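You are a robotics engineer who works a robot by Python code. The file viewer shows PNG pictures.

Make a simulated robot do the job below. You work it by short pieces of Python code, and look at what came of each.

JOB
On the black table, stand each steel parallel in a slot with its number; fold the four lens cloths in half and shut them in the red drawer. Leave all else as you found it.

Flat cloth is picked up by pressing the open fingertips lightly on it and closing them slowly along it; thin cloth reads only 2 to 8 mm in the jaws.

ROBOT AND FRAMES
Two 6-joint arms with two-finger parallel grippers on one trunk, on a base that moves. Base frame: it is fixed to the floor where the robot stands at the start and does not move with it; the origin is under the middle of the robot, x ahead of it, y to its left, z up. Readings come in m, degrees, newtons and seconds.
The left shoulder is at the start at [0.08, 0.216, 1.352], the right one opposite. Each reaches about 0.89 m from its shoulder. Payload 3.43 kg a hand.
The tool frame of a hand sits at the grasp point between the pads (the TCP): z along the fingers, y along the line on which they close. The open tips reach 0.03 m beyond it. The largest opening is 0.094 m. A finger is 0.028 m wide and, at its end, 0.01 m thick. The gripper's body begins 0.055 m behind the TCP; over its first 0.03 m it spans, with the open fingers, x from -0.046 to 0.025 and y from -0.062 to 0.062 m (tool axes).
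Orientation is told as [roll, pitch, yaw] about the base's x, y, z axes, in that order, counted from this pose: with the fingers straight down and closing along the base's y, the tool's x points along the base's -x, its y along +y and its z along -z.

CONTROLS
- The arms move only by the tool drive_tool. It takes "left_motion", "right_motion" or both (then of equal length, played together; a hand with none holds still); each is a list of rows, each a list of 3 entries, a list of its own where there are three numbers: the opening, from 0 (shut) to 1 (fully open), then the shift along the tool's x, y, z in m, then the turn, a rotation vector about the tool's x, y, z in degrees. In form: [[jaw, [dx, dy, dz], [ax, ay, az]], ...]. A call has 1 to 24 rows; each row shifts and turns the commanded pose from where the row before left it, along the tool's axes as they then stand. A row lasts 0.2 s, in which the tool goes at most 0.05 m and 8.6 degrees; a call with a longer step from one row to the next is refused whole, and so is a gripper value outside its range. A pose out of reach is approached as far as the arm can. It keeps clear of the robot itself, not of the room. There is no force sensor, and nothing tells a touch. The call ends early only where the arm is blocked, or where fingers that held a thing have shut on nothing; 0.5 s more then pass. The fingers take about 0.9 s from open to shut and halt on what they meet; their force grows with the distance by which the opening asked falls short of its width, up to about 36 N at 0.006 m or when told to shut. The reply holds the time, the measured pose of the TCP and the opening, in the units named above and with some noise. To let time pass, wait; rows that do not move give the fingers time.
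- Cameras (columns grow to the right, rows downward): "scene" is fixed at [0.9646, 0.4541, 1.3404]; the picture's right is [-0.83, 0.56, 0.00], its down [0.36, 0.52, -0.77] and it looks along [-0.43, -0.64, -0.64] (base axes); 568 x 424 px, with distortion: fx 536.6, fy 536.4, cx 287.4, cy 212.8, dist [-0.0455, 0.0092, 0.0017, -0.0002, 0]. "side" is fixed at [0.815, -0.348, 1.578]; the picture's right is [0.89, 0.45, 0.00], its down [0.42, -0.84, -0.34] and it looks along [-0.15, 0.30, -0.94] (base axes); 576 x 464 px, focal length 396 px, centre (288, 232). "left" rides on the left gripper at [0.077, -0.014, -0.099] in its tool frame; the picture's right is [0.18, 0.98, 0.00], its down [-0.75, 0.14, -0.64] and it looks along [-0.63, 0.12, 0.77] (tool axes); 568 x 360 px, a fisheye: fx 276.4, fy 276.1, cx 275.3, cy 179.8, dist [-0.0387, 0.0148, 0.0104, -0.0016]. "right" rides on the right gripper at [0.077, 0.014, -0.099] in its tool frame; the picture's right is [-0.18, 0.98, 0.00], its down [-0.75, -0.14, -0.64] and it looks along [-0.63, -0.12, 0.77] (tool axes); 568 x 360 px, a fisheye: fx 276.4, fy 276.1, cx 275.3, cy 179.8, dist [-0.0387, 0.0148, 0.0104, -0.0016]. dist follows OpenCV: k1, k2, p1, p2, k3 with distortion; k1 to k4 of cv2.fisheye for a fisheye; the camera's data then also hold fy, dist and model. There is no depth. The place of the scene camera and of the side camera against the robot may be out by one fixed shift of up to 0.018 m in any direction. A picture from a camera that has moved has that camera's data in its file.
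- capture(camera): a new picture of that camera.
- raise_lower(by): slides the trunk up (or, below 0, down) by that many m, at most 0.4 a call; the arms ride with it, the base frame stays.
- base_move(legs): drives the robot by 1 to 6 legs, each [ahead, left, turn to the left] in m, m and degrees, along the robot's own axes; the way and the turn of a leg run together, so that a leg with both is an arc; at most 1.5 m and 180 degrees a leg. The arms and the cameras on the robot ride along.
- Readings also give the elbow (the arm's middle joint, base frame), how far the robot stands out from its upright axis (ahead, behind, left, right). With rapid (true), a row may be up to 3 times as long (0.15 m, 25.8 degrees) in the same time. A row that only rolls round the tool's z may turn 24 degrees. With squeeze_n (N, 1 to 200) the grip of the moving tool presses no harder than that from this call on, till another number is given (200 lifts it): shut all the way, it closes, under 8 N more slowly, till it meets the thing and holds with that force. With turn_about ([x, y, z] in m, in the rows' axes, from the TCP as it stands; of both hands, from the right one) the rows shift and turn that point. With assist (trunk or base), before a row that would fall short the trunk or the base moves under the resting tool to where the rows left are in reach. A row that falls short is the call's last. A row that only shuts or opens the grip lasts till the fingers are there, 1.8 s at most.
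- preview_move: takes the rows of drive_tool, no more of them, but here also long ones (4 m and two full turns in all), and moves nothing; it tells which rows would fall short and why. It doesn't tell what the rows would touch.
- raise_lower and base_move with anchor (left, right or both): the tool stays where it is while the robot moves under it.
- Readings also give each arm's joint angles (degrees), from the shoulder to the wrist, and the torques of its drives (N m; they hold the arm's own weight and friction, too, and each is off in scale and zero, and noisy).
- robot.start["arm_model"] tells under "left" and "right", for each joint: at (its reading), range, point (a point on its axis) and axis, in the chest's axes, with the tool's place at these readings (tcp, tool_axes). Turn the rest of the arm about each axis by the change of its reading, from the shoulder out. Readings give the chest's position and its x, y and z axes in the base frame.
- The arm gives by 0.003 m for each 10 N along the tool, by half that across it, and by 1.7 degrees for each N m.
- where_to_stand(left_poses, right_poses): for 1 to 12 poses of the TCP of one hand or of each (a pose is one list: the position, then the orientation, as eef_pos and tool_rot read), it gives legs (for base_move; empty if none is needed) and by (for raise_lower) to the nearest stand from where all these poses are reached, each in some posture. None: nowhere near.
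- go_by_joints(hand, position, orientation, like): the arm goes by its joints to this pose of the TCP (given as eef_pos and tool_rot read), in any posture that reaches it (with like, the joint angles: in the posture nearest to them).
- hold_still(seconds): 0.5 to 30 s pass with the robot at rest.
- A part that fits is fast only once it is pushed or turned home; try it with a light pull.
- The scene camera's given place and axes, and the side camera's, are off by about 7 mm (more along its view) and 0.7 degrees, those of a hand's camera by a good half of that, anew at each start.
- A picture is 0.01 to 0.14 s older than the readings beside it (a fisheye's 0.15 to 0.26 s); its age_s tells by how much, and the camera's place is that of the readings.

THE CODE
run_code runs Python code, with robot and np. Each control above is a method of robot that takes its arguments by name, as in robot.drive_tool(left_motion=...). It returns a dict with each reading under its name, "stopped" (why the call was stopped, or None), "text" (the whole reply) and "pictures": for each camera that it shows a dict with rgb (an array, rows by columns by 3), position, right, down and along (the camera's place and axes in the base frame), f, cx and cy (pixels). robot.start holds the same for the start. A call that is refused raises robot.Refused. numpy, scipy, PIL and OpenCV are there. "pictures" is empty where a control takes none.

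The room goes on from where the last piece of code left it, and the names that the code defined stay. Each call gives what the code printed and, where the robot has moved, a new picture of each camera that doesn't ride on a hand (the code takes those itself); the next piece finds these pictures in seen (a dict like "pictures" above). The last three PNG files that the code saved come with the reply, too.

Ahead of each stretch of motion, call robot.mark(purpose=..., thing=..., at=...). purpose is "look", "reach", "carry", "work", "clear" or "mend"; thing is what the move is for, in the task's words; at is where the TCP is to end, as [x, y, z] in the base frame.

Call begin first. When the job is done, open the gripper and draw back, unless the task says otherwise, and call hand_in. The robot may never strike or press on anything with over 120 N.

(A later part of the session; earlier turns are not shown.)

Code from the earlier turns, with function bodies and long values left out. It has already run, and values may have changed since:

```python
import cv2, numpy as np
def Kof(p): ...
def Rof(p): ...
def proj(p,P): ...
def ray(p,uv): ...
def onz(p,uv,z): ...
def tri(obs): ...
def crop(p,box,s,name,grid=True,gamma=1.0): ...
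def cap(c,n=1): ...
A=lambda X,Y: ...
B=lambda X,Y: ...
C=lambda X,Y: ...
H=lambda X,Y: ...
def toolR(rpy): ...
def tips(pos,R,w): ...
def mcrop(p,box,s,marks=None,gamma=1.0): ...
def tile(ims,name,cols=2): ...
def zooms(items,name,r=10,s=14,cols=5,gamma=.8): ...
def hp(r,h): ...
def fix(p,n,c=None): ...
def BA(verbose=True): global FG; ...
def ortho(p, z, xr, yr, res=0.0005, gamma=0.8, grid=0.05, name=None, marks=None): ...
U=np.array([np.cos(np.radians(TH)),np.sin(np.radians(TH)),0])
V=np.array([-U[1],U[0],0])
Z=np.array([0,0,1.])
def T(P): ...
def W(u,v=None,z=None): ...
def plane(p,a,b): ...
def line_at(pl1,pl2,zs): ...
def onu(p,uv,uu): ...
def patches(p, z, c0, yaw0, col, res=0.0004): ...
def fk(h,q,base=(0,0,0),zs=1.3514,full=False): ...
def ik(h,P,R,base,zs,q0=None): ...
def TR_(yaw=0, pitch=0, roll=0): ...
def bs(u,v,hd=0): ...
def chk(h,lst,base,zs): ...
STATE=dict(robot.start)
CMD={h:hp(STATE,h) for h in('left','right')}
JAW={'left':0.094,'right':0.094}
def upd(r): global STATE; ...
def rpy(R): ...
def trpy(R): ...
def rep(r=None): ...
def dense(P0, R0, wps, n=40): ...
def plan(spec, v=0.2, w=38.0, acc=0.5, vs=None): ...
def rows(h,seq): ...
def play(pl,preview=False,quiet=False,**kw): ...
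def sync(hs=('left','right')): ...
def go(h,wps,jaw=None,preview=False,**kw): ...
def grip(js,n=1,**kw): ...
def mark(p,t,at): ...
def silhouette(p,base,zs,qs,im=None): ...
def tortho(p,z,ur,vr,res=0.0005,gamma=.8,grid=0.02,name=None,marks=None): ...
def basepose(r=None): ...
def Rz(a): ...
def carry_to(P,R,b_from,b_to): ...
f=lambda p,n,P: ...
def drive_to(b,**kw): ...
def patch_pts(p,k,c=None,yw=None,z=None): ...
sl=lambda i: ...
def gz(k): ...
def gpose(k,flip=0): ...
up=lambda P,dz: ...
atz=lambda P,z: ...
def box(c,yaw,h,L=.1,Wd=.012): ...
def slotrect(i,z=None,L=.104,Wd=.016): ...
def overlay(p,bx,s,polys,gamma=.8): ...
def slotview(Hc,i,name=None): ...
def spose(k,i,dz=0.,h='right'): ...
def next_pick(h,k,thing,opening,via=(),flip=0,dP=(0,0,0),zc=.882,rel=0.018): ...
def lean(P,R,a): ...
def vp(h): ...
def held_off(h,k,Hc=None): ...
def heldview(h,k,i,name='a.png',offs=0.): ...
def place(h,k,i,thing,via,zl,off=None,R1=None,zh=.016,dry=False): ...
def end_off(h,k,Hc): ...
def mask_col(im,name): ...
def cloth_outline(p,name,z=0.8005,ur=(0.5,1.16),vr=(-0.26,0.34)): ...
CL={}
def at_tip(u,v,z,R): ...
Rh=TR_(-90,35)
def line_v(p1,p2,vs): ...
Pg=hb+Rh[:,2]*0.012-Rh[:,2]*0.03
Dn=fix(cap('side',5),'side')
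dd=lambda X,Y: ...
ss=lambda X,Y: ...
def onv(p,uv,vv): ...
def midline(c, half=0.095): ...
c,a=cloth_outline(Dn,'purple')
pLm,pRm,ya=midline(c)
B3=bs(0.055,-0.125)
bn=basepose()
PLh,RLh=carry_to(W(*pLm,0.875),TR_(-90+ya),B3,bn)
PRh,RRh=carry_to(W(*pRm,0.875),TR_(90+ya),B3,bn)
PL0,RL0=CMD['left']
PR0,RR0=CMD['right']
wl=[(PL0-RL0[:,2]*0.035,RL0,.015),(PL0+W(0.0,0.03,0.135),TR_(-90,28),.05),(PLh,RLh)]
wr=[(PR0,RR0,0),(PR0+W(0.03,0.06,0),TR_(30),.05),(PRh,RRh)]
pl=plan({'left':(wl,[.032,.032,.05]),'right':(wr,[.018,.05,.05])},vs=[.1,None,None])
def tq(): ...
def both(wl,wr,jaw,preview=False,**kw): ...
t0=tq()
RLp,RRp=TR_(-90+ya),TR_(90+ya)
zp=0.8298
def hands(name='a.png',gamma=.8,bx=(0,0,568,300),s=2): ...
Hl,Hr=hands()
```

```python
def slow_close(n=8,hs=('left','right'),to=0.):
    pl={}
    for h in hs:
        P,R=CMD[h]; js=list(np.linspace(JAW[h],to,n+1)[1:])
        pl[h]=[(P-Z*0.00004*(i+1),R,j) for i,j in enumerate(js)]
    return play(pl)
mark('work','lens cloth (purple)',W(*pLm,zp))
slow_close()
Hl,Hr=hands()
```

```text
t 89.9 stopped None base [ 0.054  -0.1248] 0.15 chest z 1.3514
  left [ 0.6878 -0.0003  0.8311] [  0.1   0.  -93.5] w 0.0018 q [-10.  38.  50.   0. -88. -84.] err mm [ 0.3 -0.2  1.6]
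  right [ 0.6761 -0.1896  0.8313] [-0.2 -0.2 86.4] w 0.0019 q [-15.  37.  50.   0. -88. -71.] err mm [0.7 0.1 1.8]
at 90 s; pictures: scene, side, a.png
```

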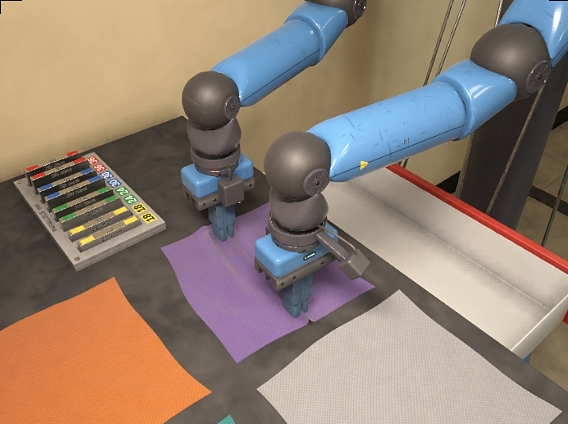

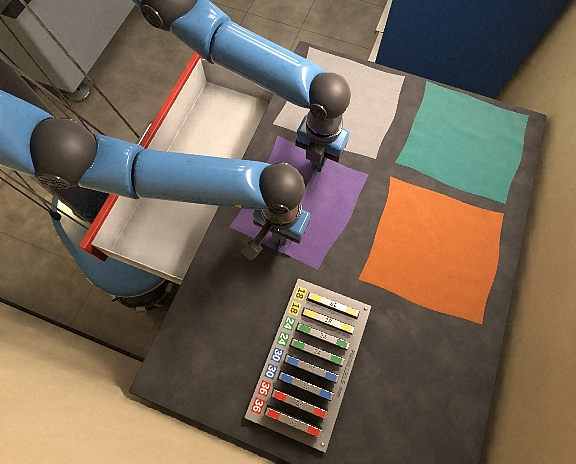

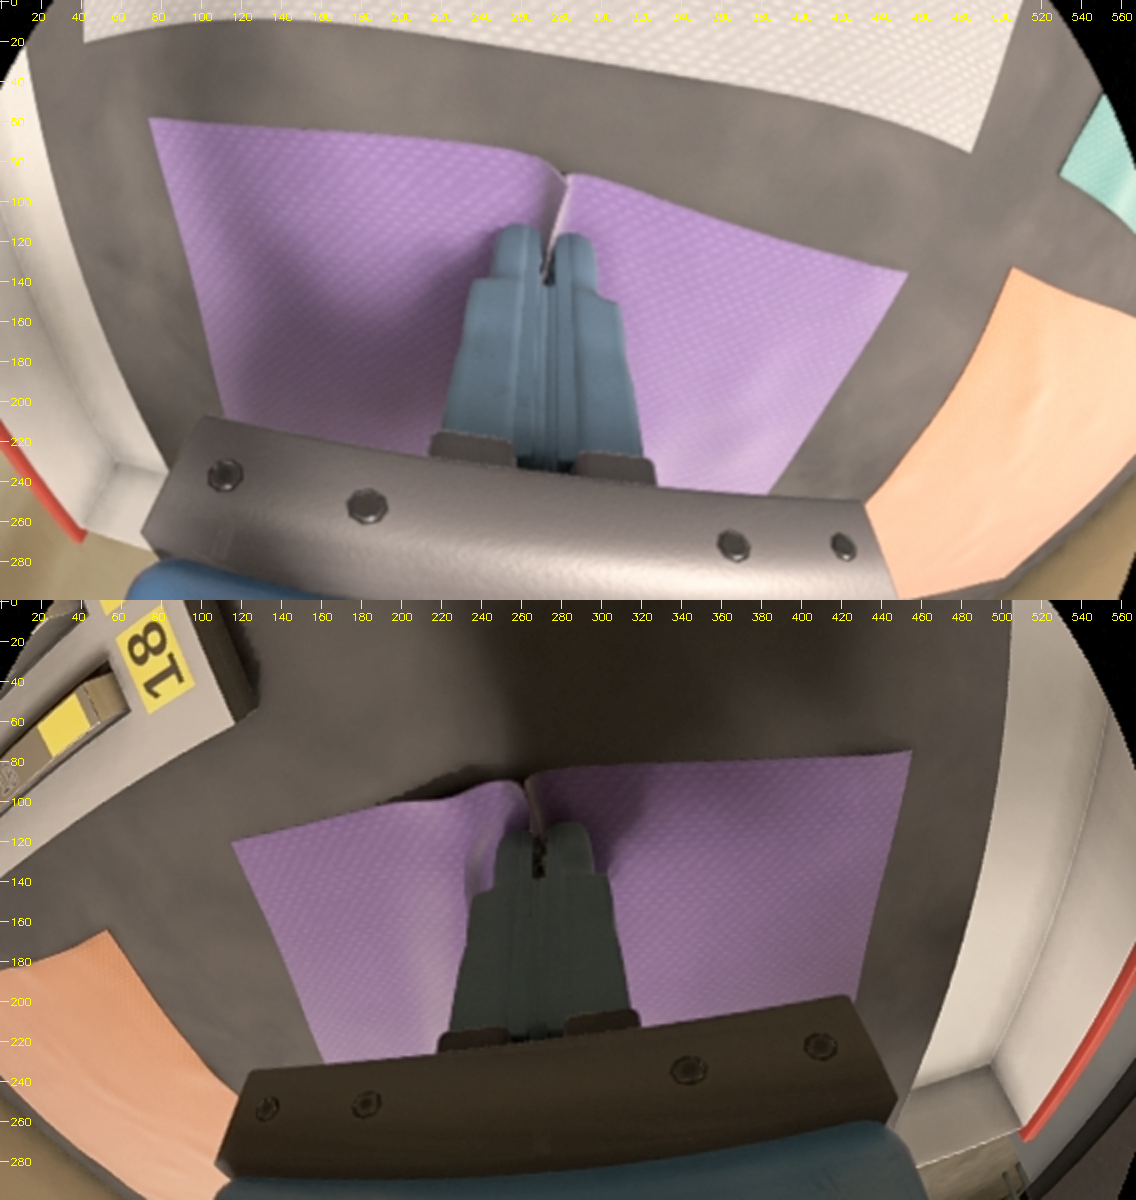

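```python
Dn=fix(cap('side',4),'side'); Sn=fix(cap('scene',4),'scene')
ims=[tortho(p,0.8005,(0.52,0.84),(-0.26,0.07),0.0005,grid=.05,marks=[CL['purple']['c'][::5]]) for p in(Dn,Sn,Hl,Hr)]
tile(ims,'a.png')
tile([mcrop(Sn,(170,200,350,360),7,gamma=.8)],'b.png',1)
```

```text
at 90 s; pictures: a.png, b.png
```

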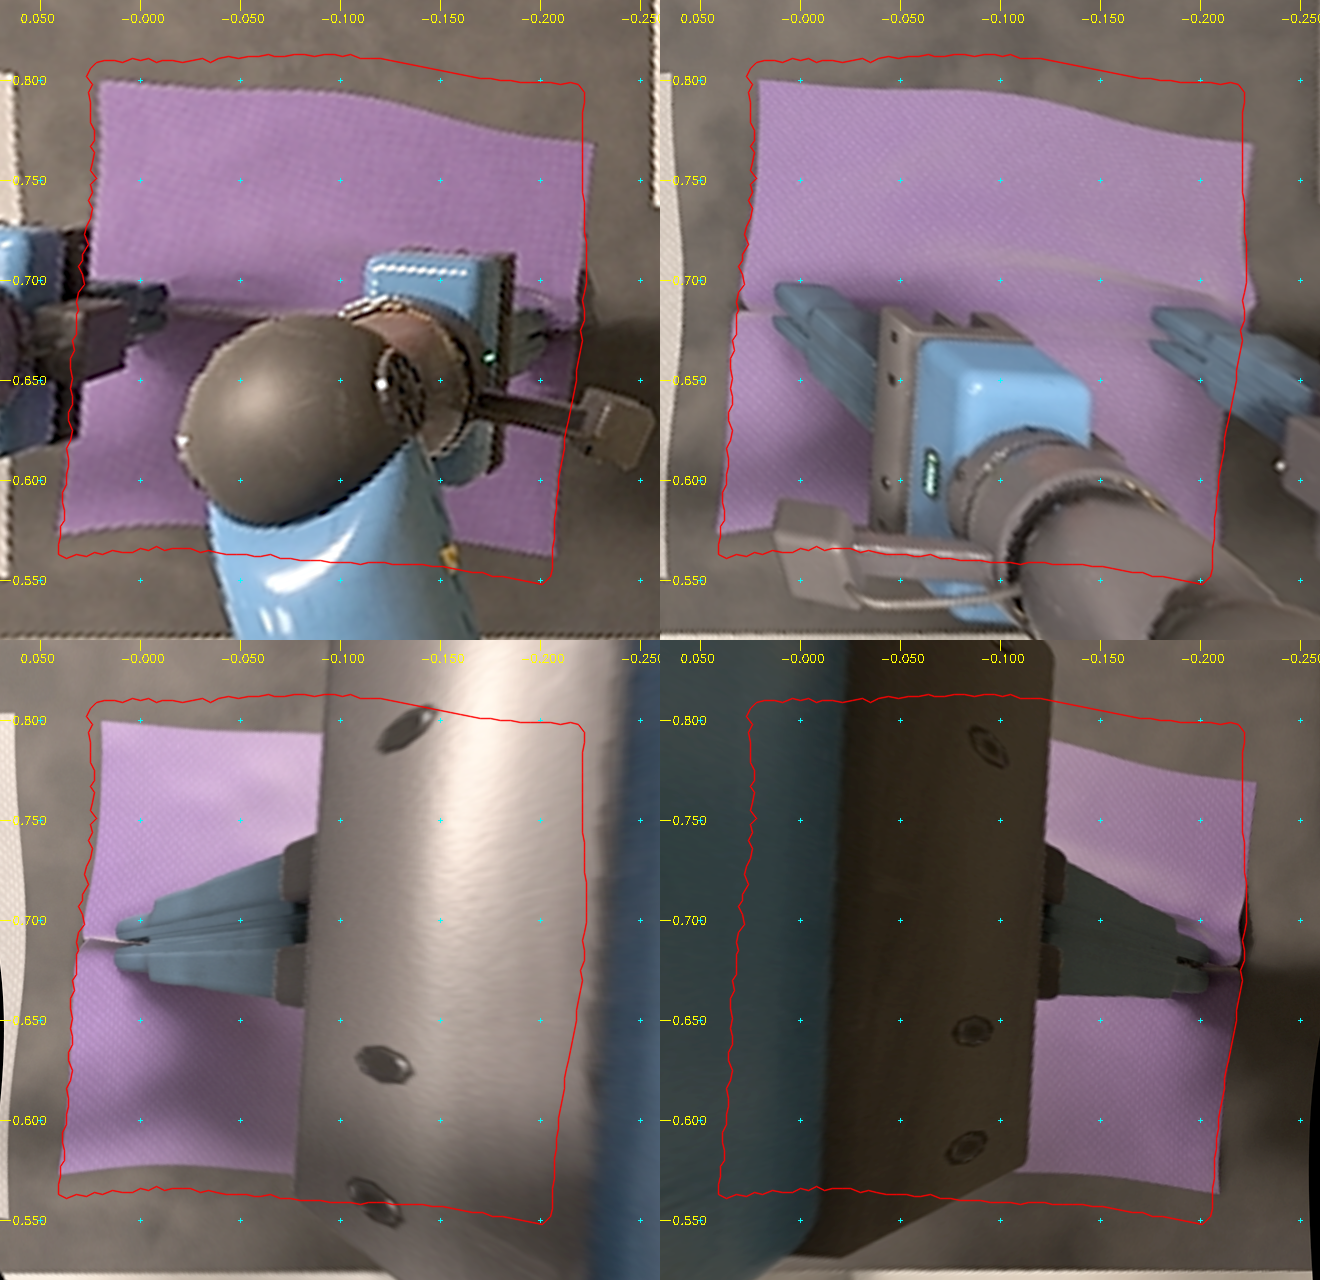

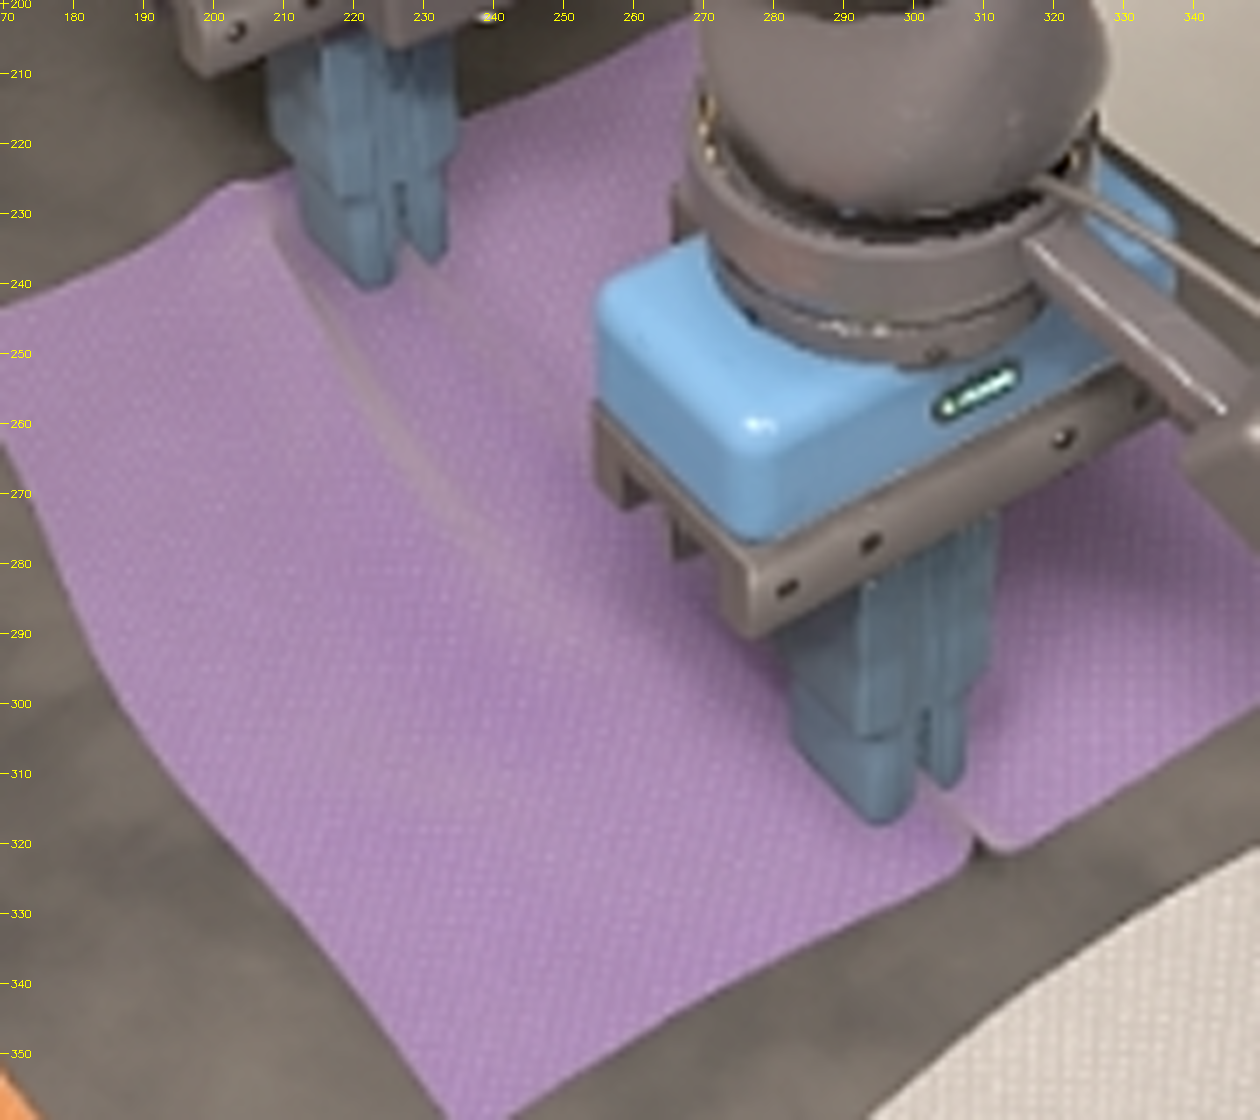

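```python
def pair(u,v,z,pitch=0.,yaw=0.,half=0.095):
    # poses of both hands from the middle point between their finger tips
    out=[]
    for s in(1,-1):
        R=Rz(yaw)@TR_(-90*s,pitch); tip=W(u,v,z)+Rz(yaw)@V*s*half
        out.append((tip-R[:,2]*.03,R))
    return out
def pairgo(lst,jaw,preview=False,**kw):
    wl=[(*p[0],b) for p,b in lst]; wr=[(*p[1],b) for p,b in lst]
    return both(wl,wr,jaw,preview,**kw)
mid=(pLm+pRm)/2; VR,VL=-0.193,0.073; ZD=0.664
lst=[(pair(mid[0],mid[1],0.87,3,ya),.03),(pair(mid[0]-.008,mid[1],0.927,14,ya),.02),(pair(0.492,VR,0.927,22,0,.096),0)]
down=[(pair(0.49,VR,0.80,12,0,.096),.02),(pair(0.44,VR,0.755,8,0,.096),.03),(pair(0.375,VR,0.69,2,0,.096),.02),(pair(0.343,VR,0.672,0,0,.096),0)]
r=pairgo(lst+down,0,preview=True); assert 'every row' in r['text']
mark('work','lens cloth (purple)',lst[-1][0][0][0])
pairgo(lst,0,vs=[.08,.08,.12],acc=.25)
Hl,Hr=hands()
Dn=fix(cap('side',4),'side'); Sn=fix(cap('scene',4),'scene')
tile([mcrop(Dn,(110,110,310,320),4,gamma=.8),mcrop(Sn,(220,40,440,250),4,gamma=.8)],'b.png')
```

```text
18 rows: every row is in reach
t 94.2 stopped None base [ 0.054  -0.1248] 0.15 chest z 1.3514
  left [ 0.4818 -0.0976  0.9548] [ 21.6   0.  -90.1] w 0.0018 q [ -34.    3.  123.  -12. -107.  -62.] err mm [ 1.  -0.6 -0. ]
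  right [ 0.4817 -0.2886  0.9549] [-21.8  -0.3  90.3] w 0.0019 q [ -10.   -6.  132.   -4. -105.  -81.] err mm [0.9 0.4 0.1]
at 95 s; pictures: scene, side, a.png, b.png
```

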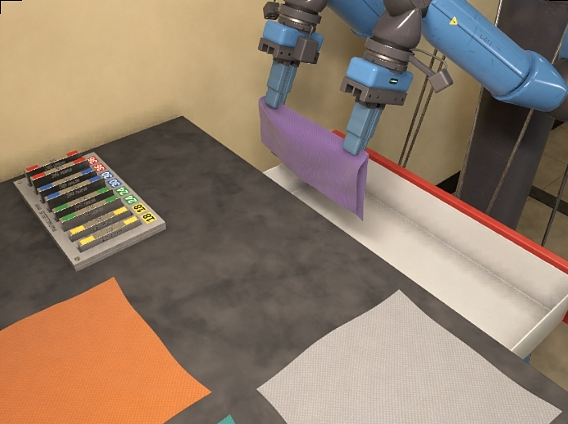

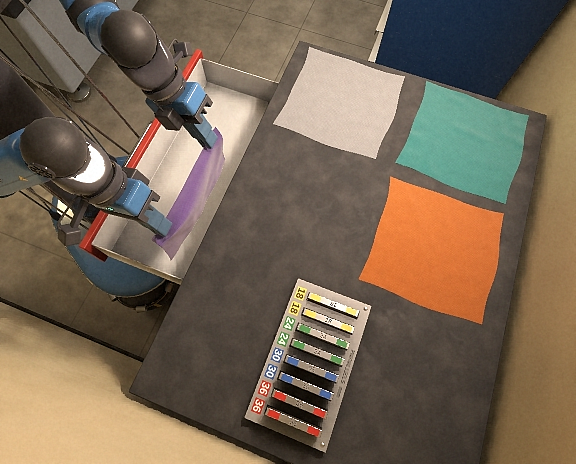

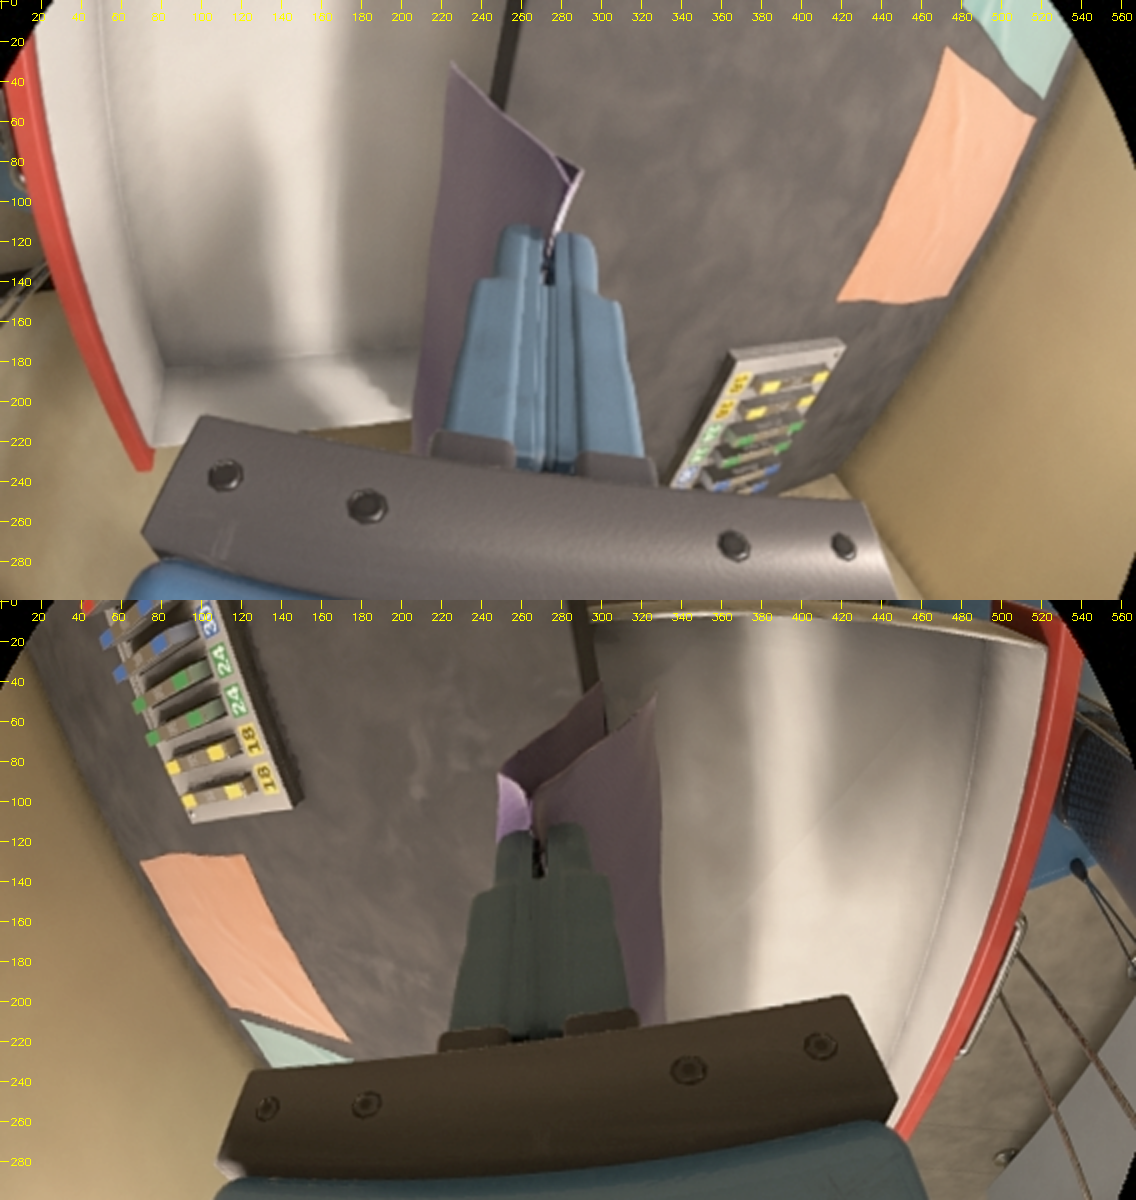

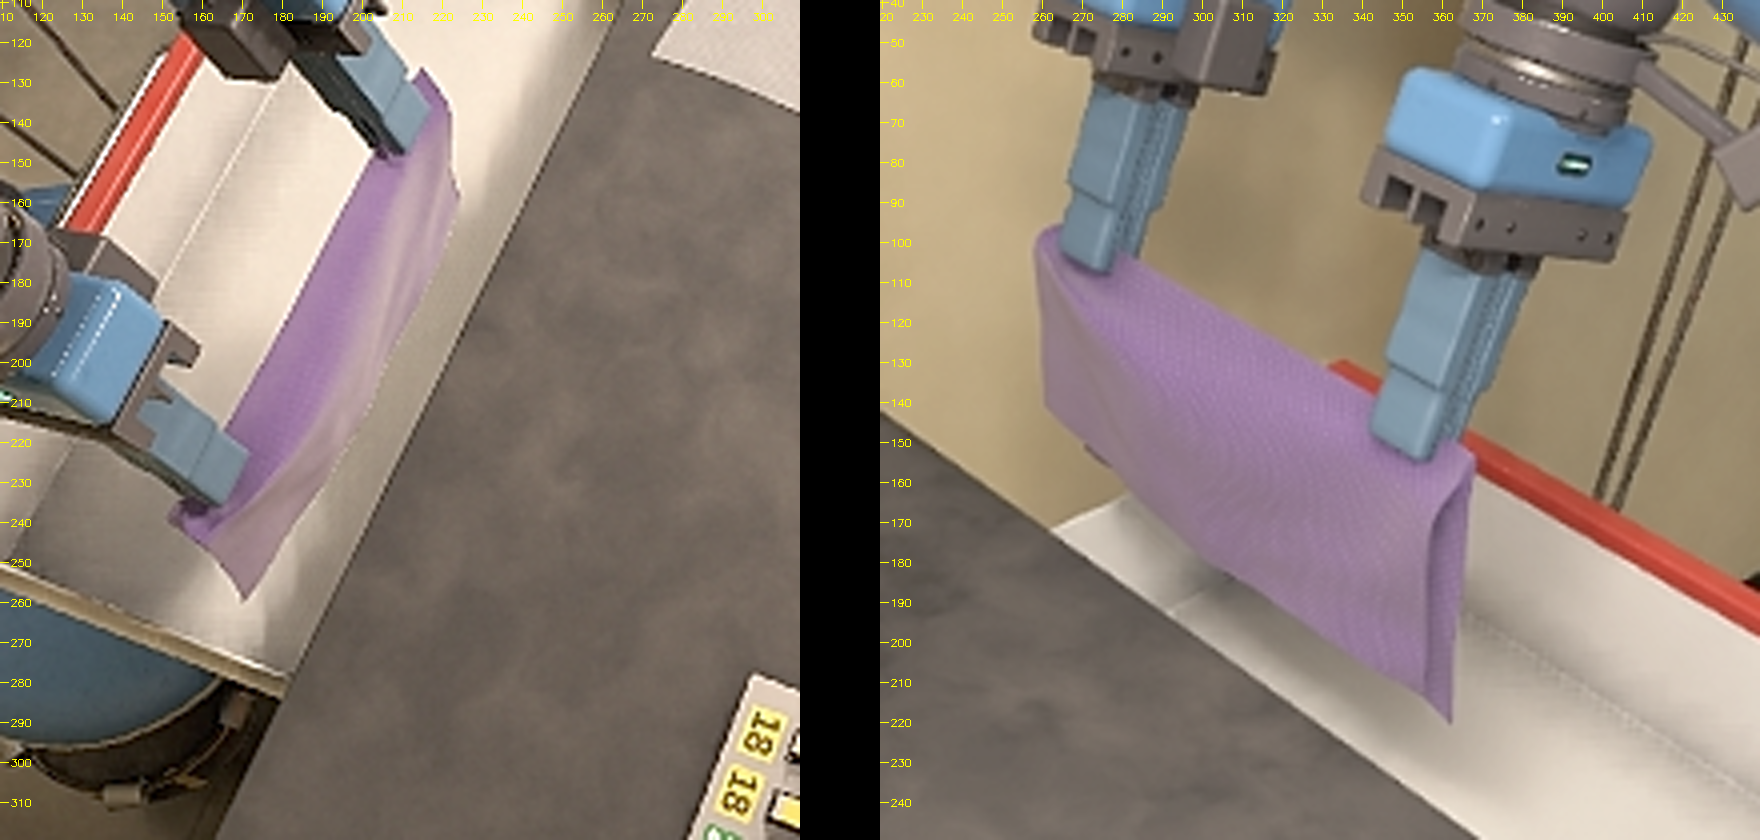

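```python
for n,ob in [('L near',[(Sn,(362.3,220)),(Hl,(225,30))]),('R far',[(Sn,(260.5,141)),(Dn,(170.5,260)),(Hr,(300,39))]),('L far',[(Sn,(355.5,212)),(Dn,(224,157))]),('L top',[(Sn,(368,153)),(Dn,(214.5,126))])]:
    X,e=tri(ob); print(n,T(X),e)
print(T(onz(Hr,[(327,48)],0.81)))
```

```text
L near [ 0.4892 -0.0647  0.8097] [0.0005, 0.0005]
R far [ 0.4974 -0.323   0.8404] [0.0016, 0.0013, 0.0024]
L far [ 0.4968 -0.0716  0.8281] [0.0029, 0.0029]
L top [ 0.4906 -0.0676  0.9368] [0.0003, 0.0003]
[[ 0.486  -0.3082  0.81  ]]
at 95 s; pictures: none, as the robot has not moved
```

```python
VR=-0.191
def downpath(v,zf,half=.096,uend=0.345):
    return [(pair(0.485,v,zf+0.14,14,0,half),.02),(pair(0.445,v,zf+0.095,9,0,half),.03),(pair(0.378,v,zf+0.025,2,0,half),.02),(pair(uend,v,zf+0.008,0,0,half),0)]
dn=downpath(VR,ZD)
mark('carry','lens cloth (purple)',dn[-1][0][0][0])
pairgo(dn,0,vs=[.12,.08,.08,.05],acc=.25)
def look2(name='b.png'):
    Dn=fix(cap('side',4),'side'); Sn=fix(cap('scene',4),'scene')
    tile([mcrop(Dn,(80,50,290,300),3,gamma=.9),mcrop(Sn,(260,110,568,370),3,gamma=.9)],name); return Dn,Sn
Hl,Hr=hands(); Dn,Sn=look2()
```

```text
t 99.1 stopped None base [ 0.054  -0.1248] 0.15 chest z 1.3514
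  left [ 0.3458 -0.095   0.7018] [  0.2  -0.2 -89.8] w 0.0018 q [-41. -10.  92.   0. -82. -49.] err mm [ 0.8 -0.  -0.2]
  right [ 0.3453 -0.2862  0.7025] [-0.1 -0.4 90.2] w 0.0019 q [-14. -20. 100.   0. -80. -76.] err mm [0.3 0.8 0.5]
at 99 s; pictures: scene, side, a.png, b.png
```

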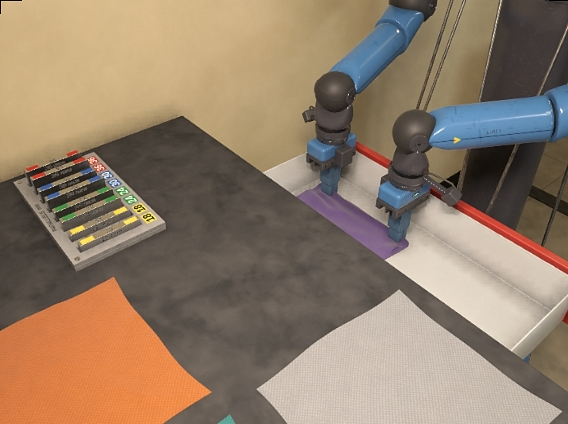

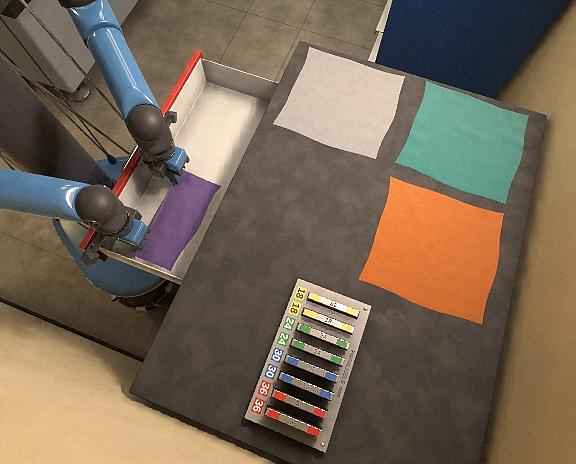

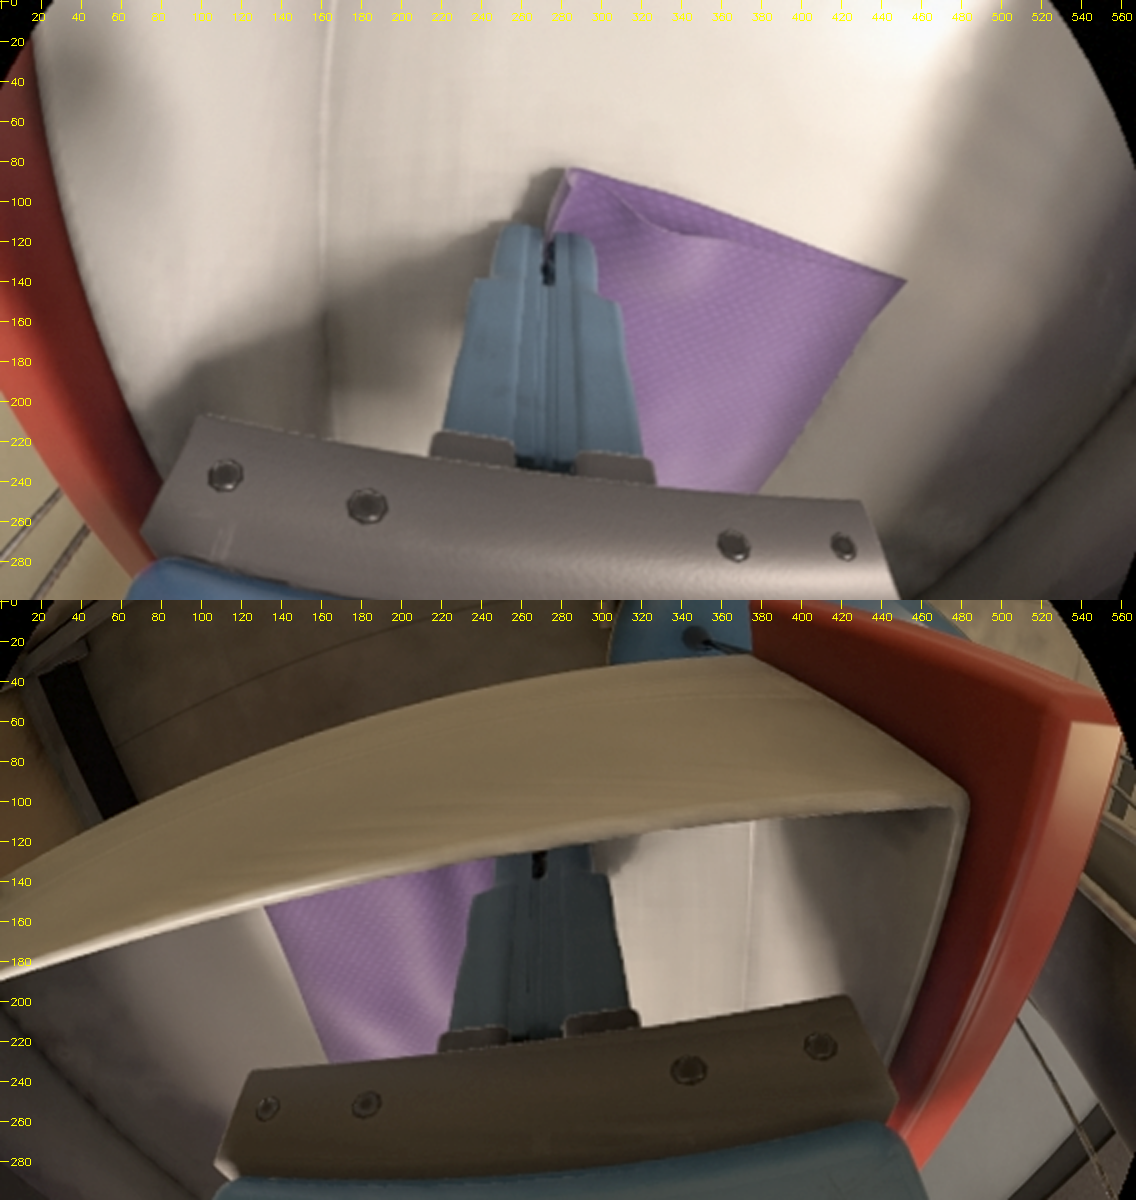

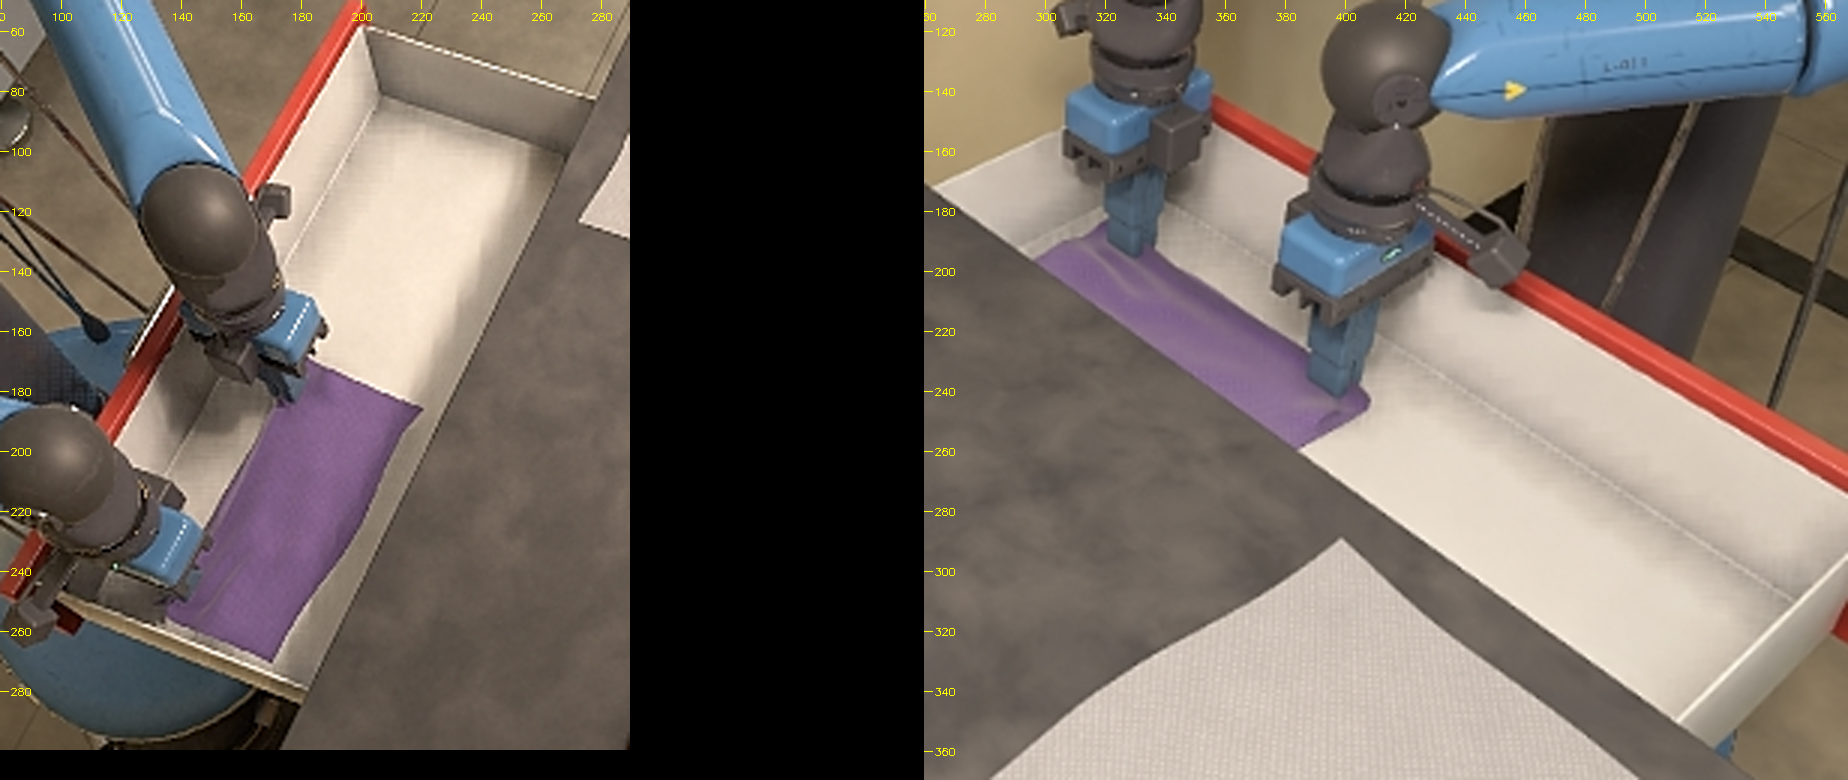

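```python
def topview(ps,name='a.png',ur=(0.30,0.52),vr=(-0.35,-0.04),z=0.666,res=0.0004,gamma=.7,cols=2):
    tile([tortho(p,z,ur,vr,res,gamma=gamma,grid=.02) for p in ps],name,cols)
Hl=fix(cap('left',6),'left'); Dn=fix(cap('side',8),'side')
topview([Dn,Hl])
tile([mcrop(Hl,(260,60,480,260),6,gamma=1.2)],'b.png',1)
```

```text
at 99 s; pictures: a.png, b.png
```

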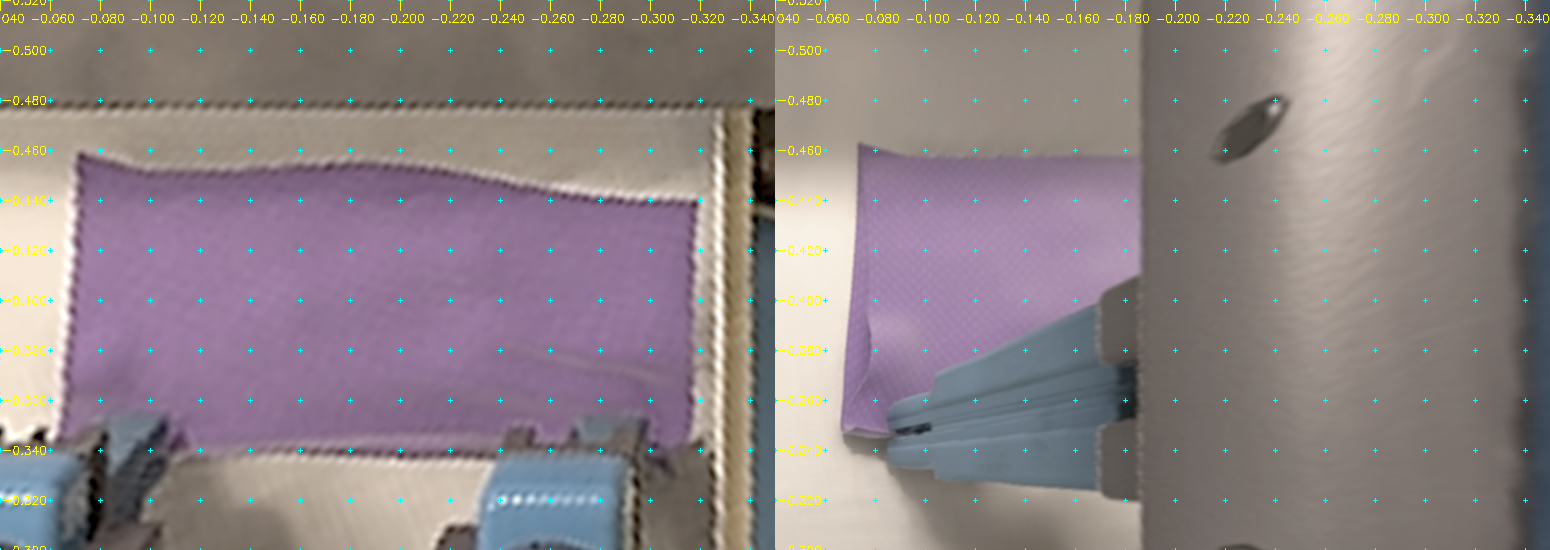

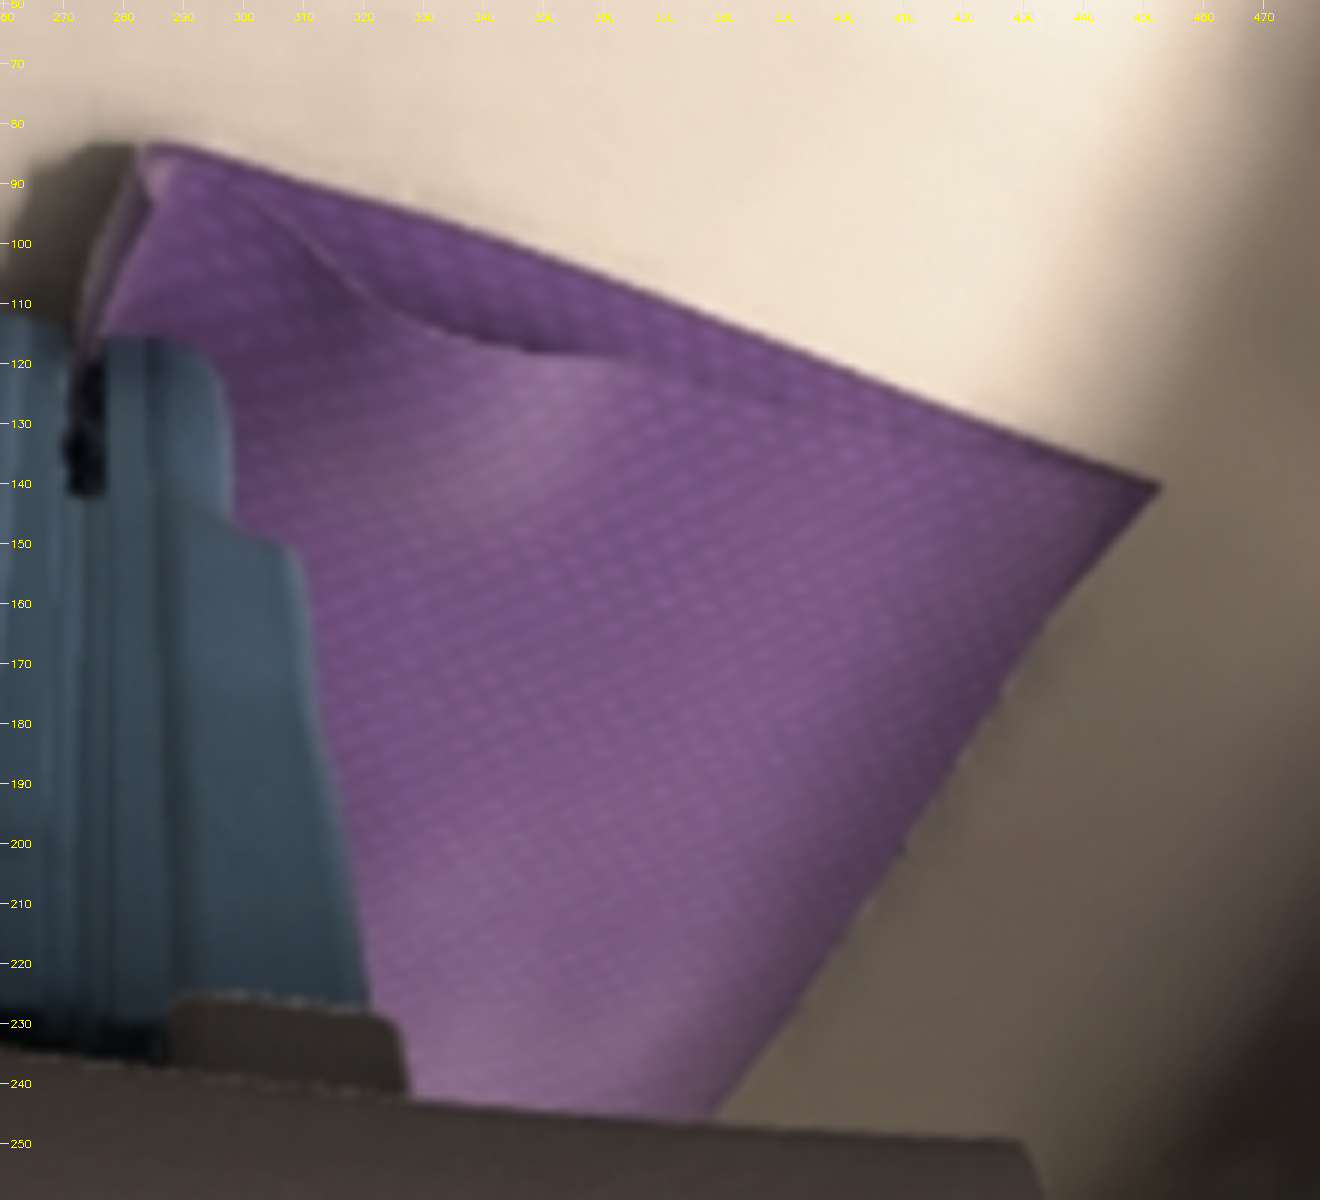

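```python
def dragpair(u,v,z,pitch,half=.08,yaw=0.):
    # the lower outer edge of the shut fingers touches at (u,v,z)
    out=[]
    for s in(1,-1):
        R=Rz(yaw)@TR_(-90*s,pitch); edge=W(u,v,z)+Rz(yaw)@V*s*half
        ydown=R[:,1]*(-np.sign(R[:,1]@(Rz(yaw)@U)))
        out.append((edge-ydown*0.009-R[:,2]*.0295,R))
    return out
bn=basepose()
for zs in(1.32,1.30,1.28):
    for pt in(35,40,45):
        pr=dragpair(0.872,-0.09,0.801,pt); print(zs,pt,[(round(e,4),np.round(q[[3,5]])) for q,e in[ik(h,*p,bn,zs) for h,p in zip(('left','right'),pr)]])
    for lab,pr in(('lift',pair(0.67,-.09,.925,18)),('edge',pair(0.49,-.19,.925,26)),('mid',pair(0.58,-.14,.925,22))):
        print('   ',lab,[(round(e,4),np.round(q[[3,5]])) for q,e in[ik(h,*p,bn,zs) for h,p in zip(('left','right'),pr)]])
```

```text
1.32 35 [(np.float64(0.0161), array([ 12., -33.])), (np.float64(0.0268), array([ 12., -33.]))]
1.32 40 [(np.float64(0.0082), array([ 12., -28.])), (np.float64(0.0194), array([ 12., -28.]))]
1.32 45 [(np.float64(0.0018), array([ 12., -23.])), (np.float64(0.0135), array([ 12., -24.]))]
    lift [(np.float64(0.0), array([  97., -105.])), (np.float64(0.0), array([  94., -104.]))]
    edge [(np.float64(0.0), array([ 128., -108.])), (np.float64(0.0), array([ 137., -105.]))]
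    mid [(np.float64(0.0), array([ 116., -108.])), (np.float64(0.0), array([ 118., -108.]))]
1.3 35 [(np.float64(0.0079), array([ 12., -35.])), (np.float64(0.0186), array([ 12., -35.]))]
1.3 40 [(np.float64(0.0), array([ 17., -33.])), (np.float64(0.0107), array([ 12., -31.]))]
1.3 45 [(np.float64(0.0), array([ 30., -33.])), (np.float64(0.0043), array([ 12., -26.]))]
    lift [(np.float64(0.0), array([  99., -108.])), (np.float64(0.0), array([  95., -107.]))]
    edge [(np.float64(0.0), array([ 130., -112.])), (np.float64(0.0), array([ 139., -110.]))]
    mid [(np.float64(0.0), array([ 117., -111.])), (np.float64(0.0), array([ 120., -111.]))]
1.28 35 [(np.float64(0.0003), array([ 13., -38.])), (np.float64(0.0111), array([ 12., -38.]))]
1.28 40 [(np.float64(0.0), array([ 32., -42.])), (np.float64(0.0027), array([ 12., -33.]))]
1.28 45 [(np.float64(0.0), array([ 38., -39.])), (np.float64(0.0), array([ 26., -35.]))]
    lift [(np.float64(0.0), array([ 100., -111.])), (np.float64(0.0), array([  97., -110.]))]
    edge [(np.float64(0.0016), array([ 132., -115.])), (np.float64(0.0), array([ 141., -114.]))]
    mid [(np.float64(0.0), array([ 119., -114.])), (np.float64(0.0), array([ 121., -115.]))]
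at 99 s; pictures: none, as the robot has not moved
```

```python
DZ=-0.062
for pt in(43,45):
    pr=dragpair(0.868,-0.09,0.801,pt,.095); print(pt,[(round(e,4),np.round(q[[3,5]])) for q,e in[ik(h,*p,bn,1.3514+DZ) for h,p in zip(('left','right'),pr)]])
lst=[(pair(0.347,VR,ZD+.05,0,0,.096),.02),(pair(0.42,VR+.01,0.86,18,0,.096),.06),(dragpair(0.76,-0.10,0.84-DZ,45,.095),0)]
r=pairgo(lst,[.024,.024,0],preview=True); assert 'every row' in r['text']
mark('clear','lens cloth (purple)',lst[0][0][0][0]); grip({'left':.024,'right':.024},quiet=True)
mark('reach','lens cloth (orange)',dragpair(0.868,-0.09,0.801,45,.095)[0][0])
pairgo(lst,[.024,.024,0.002],vs=[.08,None,None])
def trunk(by):
    upd(robot.raise_lower(by=by)); sync(); rep()
trunk(DZ)
Dn=fix(cap('side',6),'side'); Sn=fix(cap('scene',6),'scene'); topview([Dn,Sn])
```

```text
43 [(np.float64(0.0), array([ 37., -40.])), (np.float64(0.0), array([ 26., -36.]))]
45 [(np.float64(0.0), array([ 39., -38.])), (np.float64(0.0), array([ 29., -35.]))]
15 rows: every row is in reach
t 104.1 stopped None base [ 0.054  -0.1248] 0.15 chest z 1.3514
  left [ 0.7466 -0.0053  0.9285] [ 44.9   0.1 -90.1] w 0.0016 q [-12.  21.  84.  -9. -61. -78.] err mm [ 1.1 -0.3 -0.7]
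  right [ 0.7468 -0.1951  0.9288] [-44.8  -0.1  89.9] w 0.0019 q [-17.  23.  81. -14. -61. -71.] err mm [ 1.3 -0.1 -0.4]
t 105.4 stopped None base [ 0.0541 -0.1249] 0.15 chest z 1.2894
  left [ 0.747  -0.005   0.8668] [ 44.9   0.1 -90.1] w 0.0016 q [-12.  21.  84.  -9. -61. -78.] err mm [0. 0. 0.]
  right [ 0.7463 -0.1955  0.8668] [-44.9  -0.2  90. ] w 0.0019 q [-17.  23.  81. -14. -61. -71.] err mm [0. 0. 0.]
at 105 s; pictures: scene, side, a.png
```

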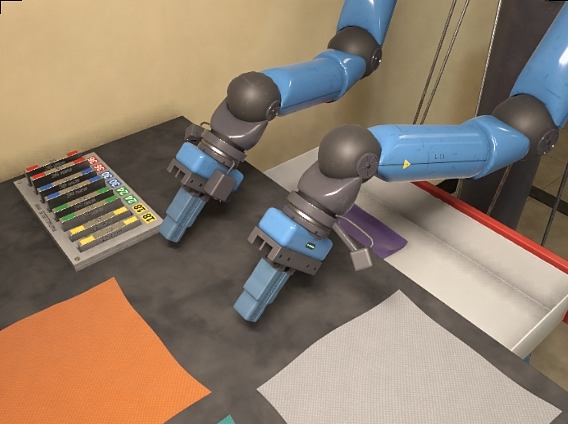

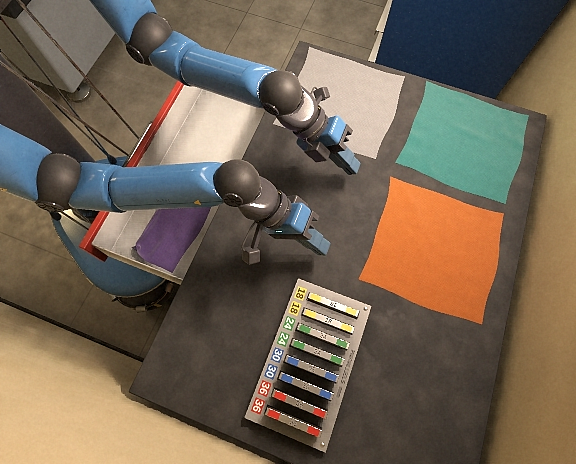

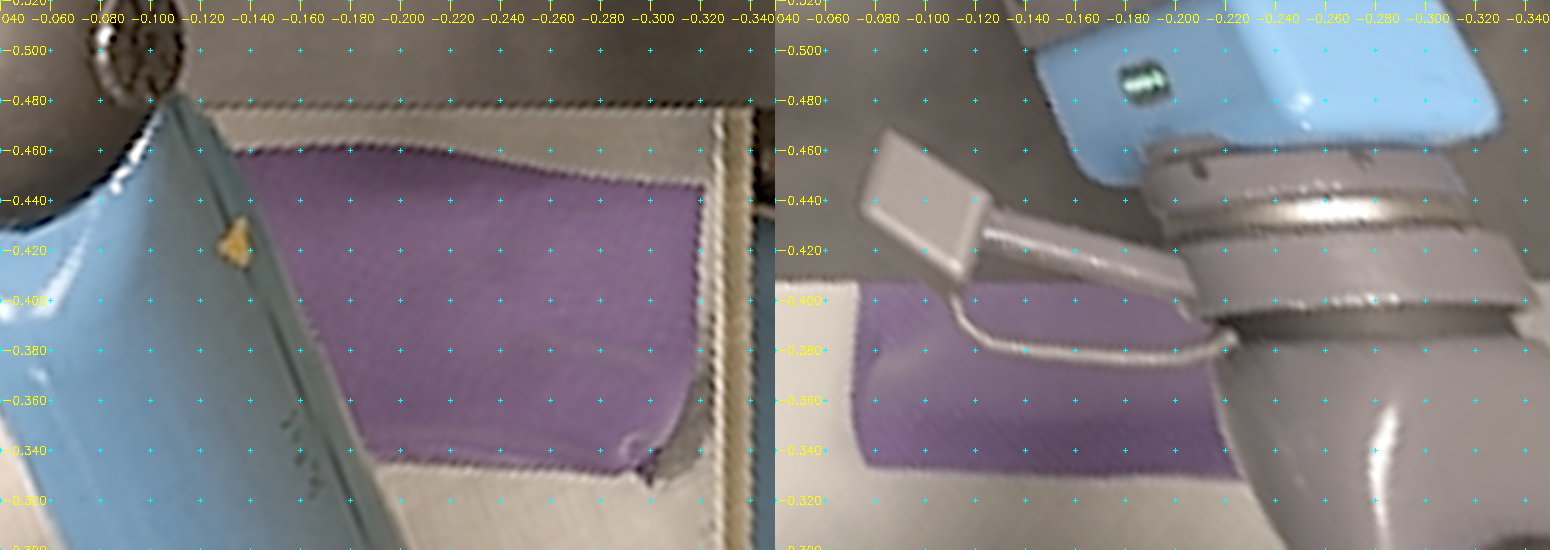

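```python
Hl=fix(cap('left',3),'left'); Hr=fix(cap('right',3),'right')
tile([mcrop(Dn,(120,200,200,280),10,gamma=.7),mcrop(Sn,(330,190,420,270),10,gamma=.8)],'a.png')
tile([mcrop(Hl,(0,0,568,300),2,gamma=.7),mcrop(Hr,(0,0,568,300),2,gamma=.7)],'b.png',1)
```

```text
at 105 s; pictures: a.png, b.png
```

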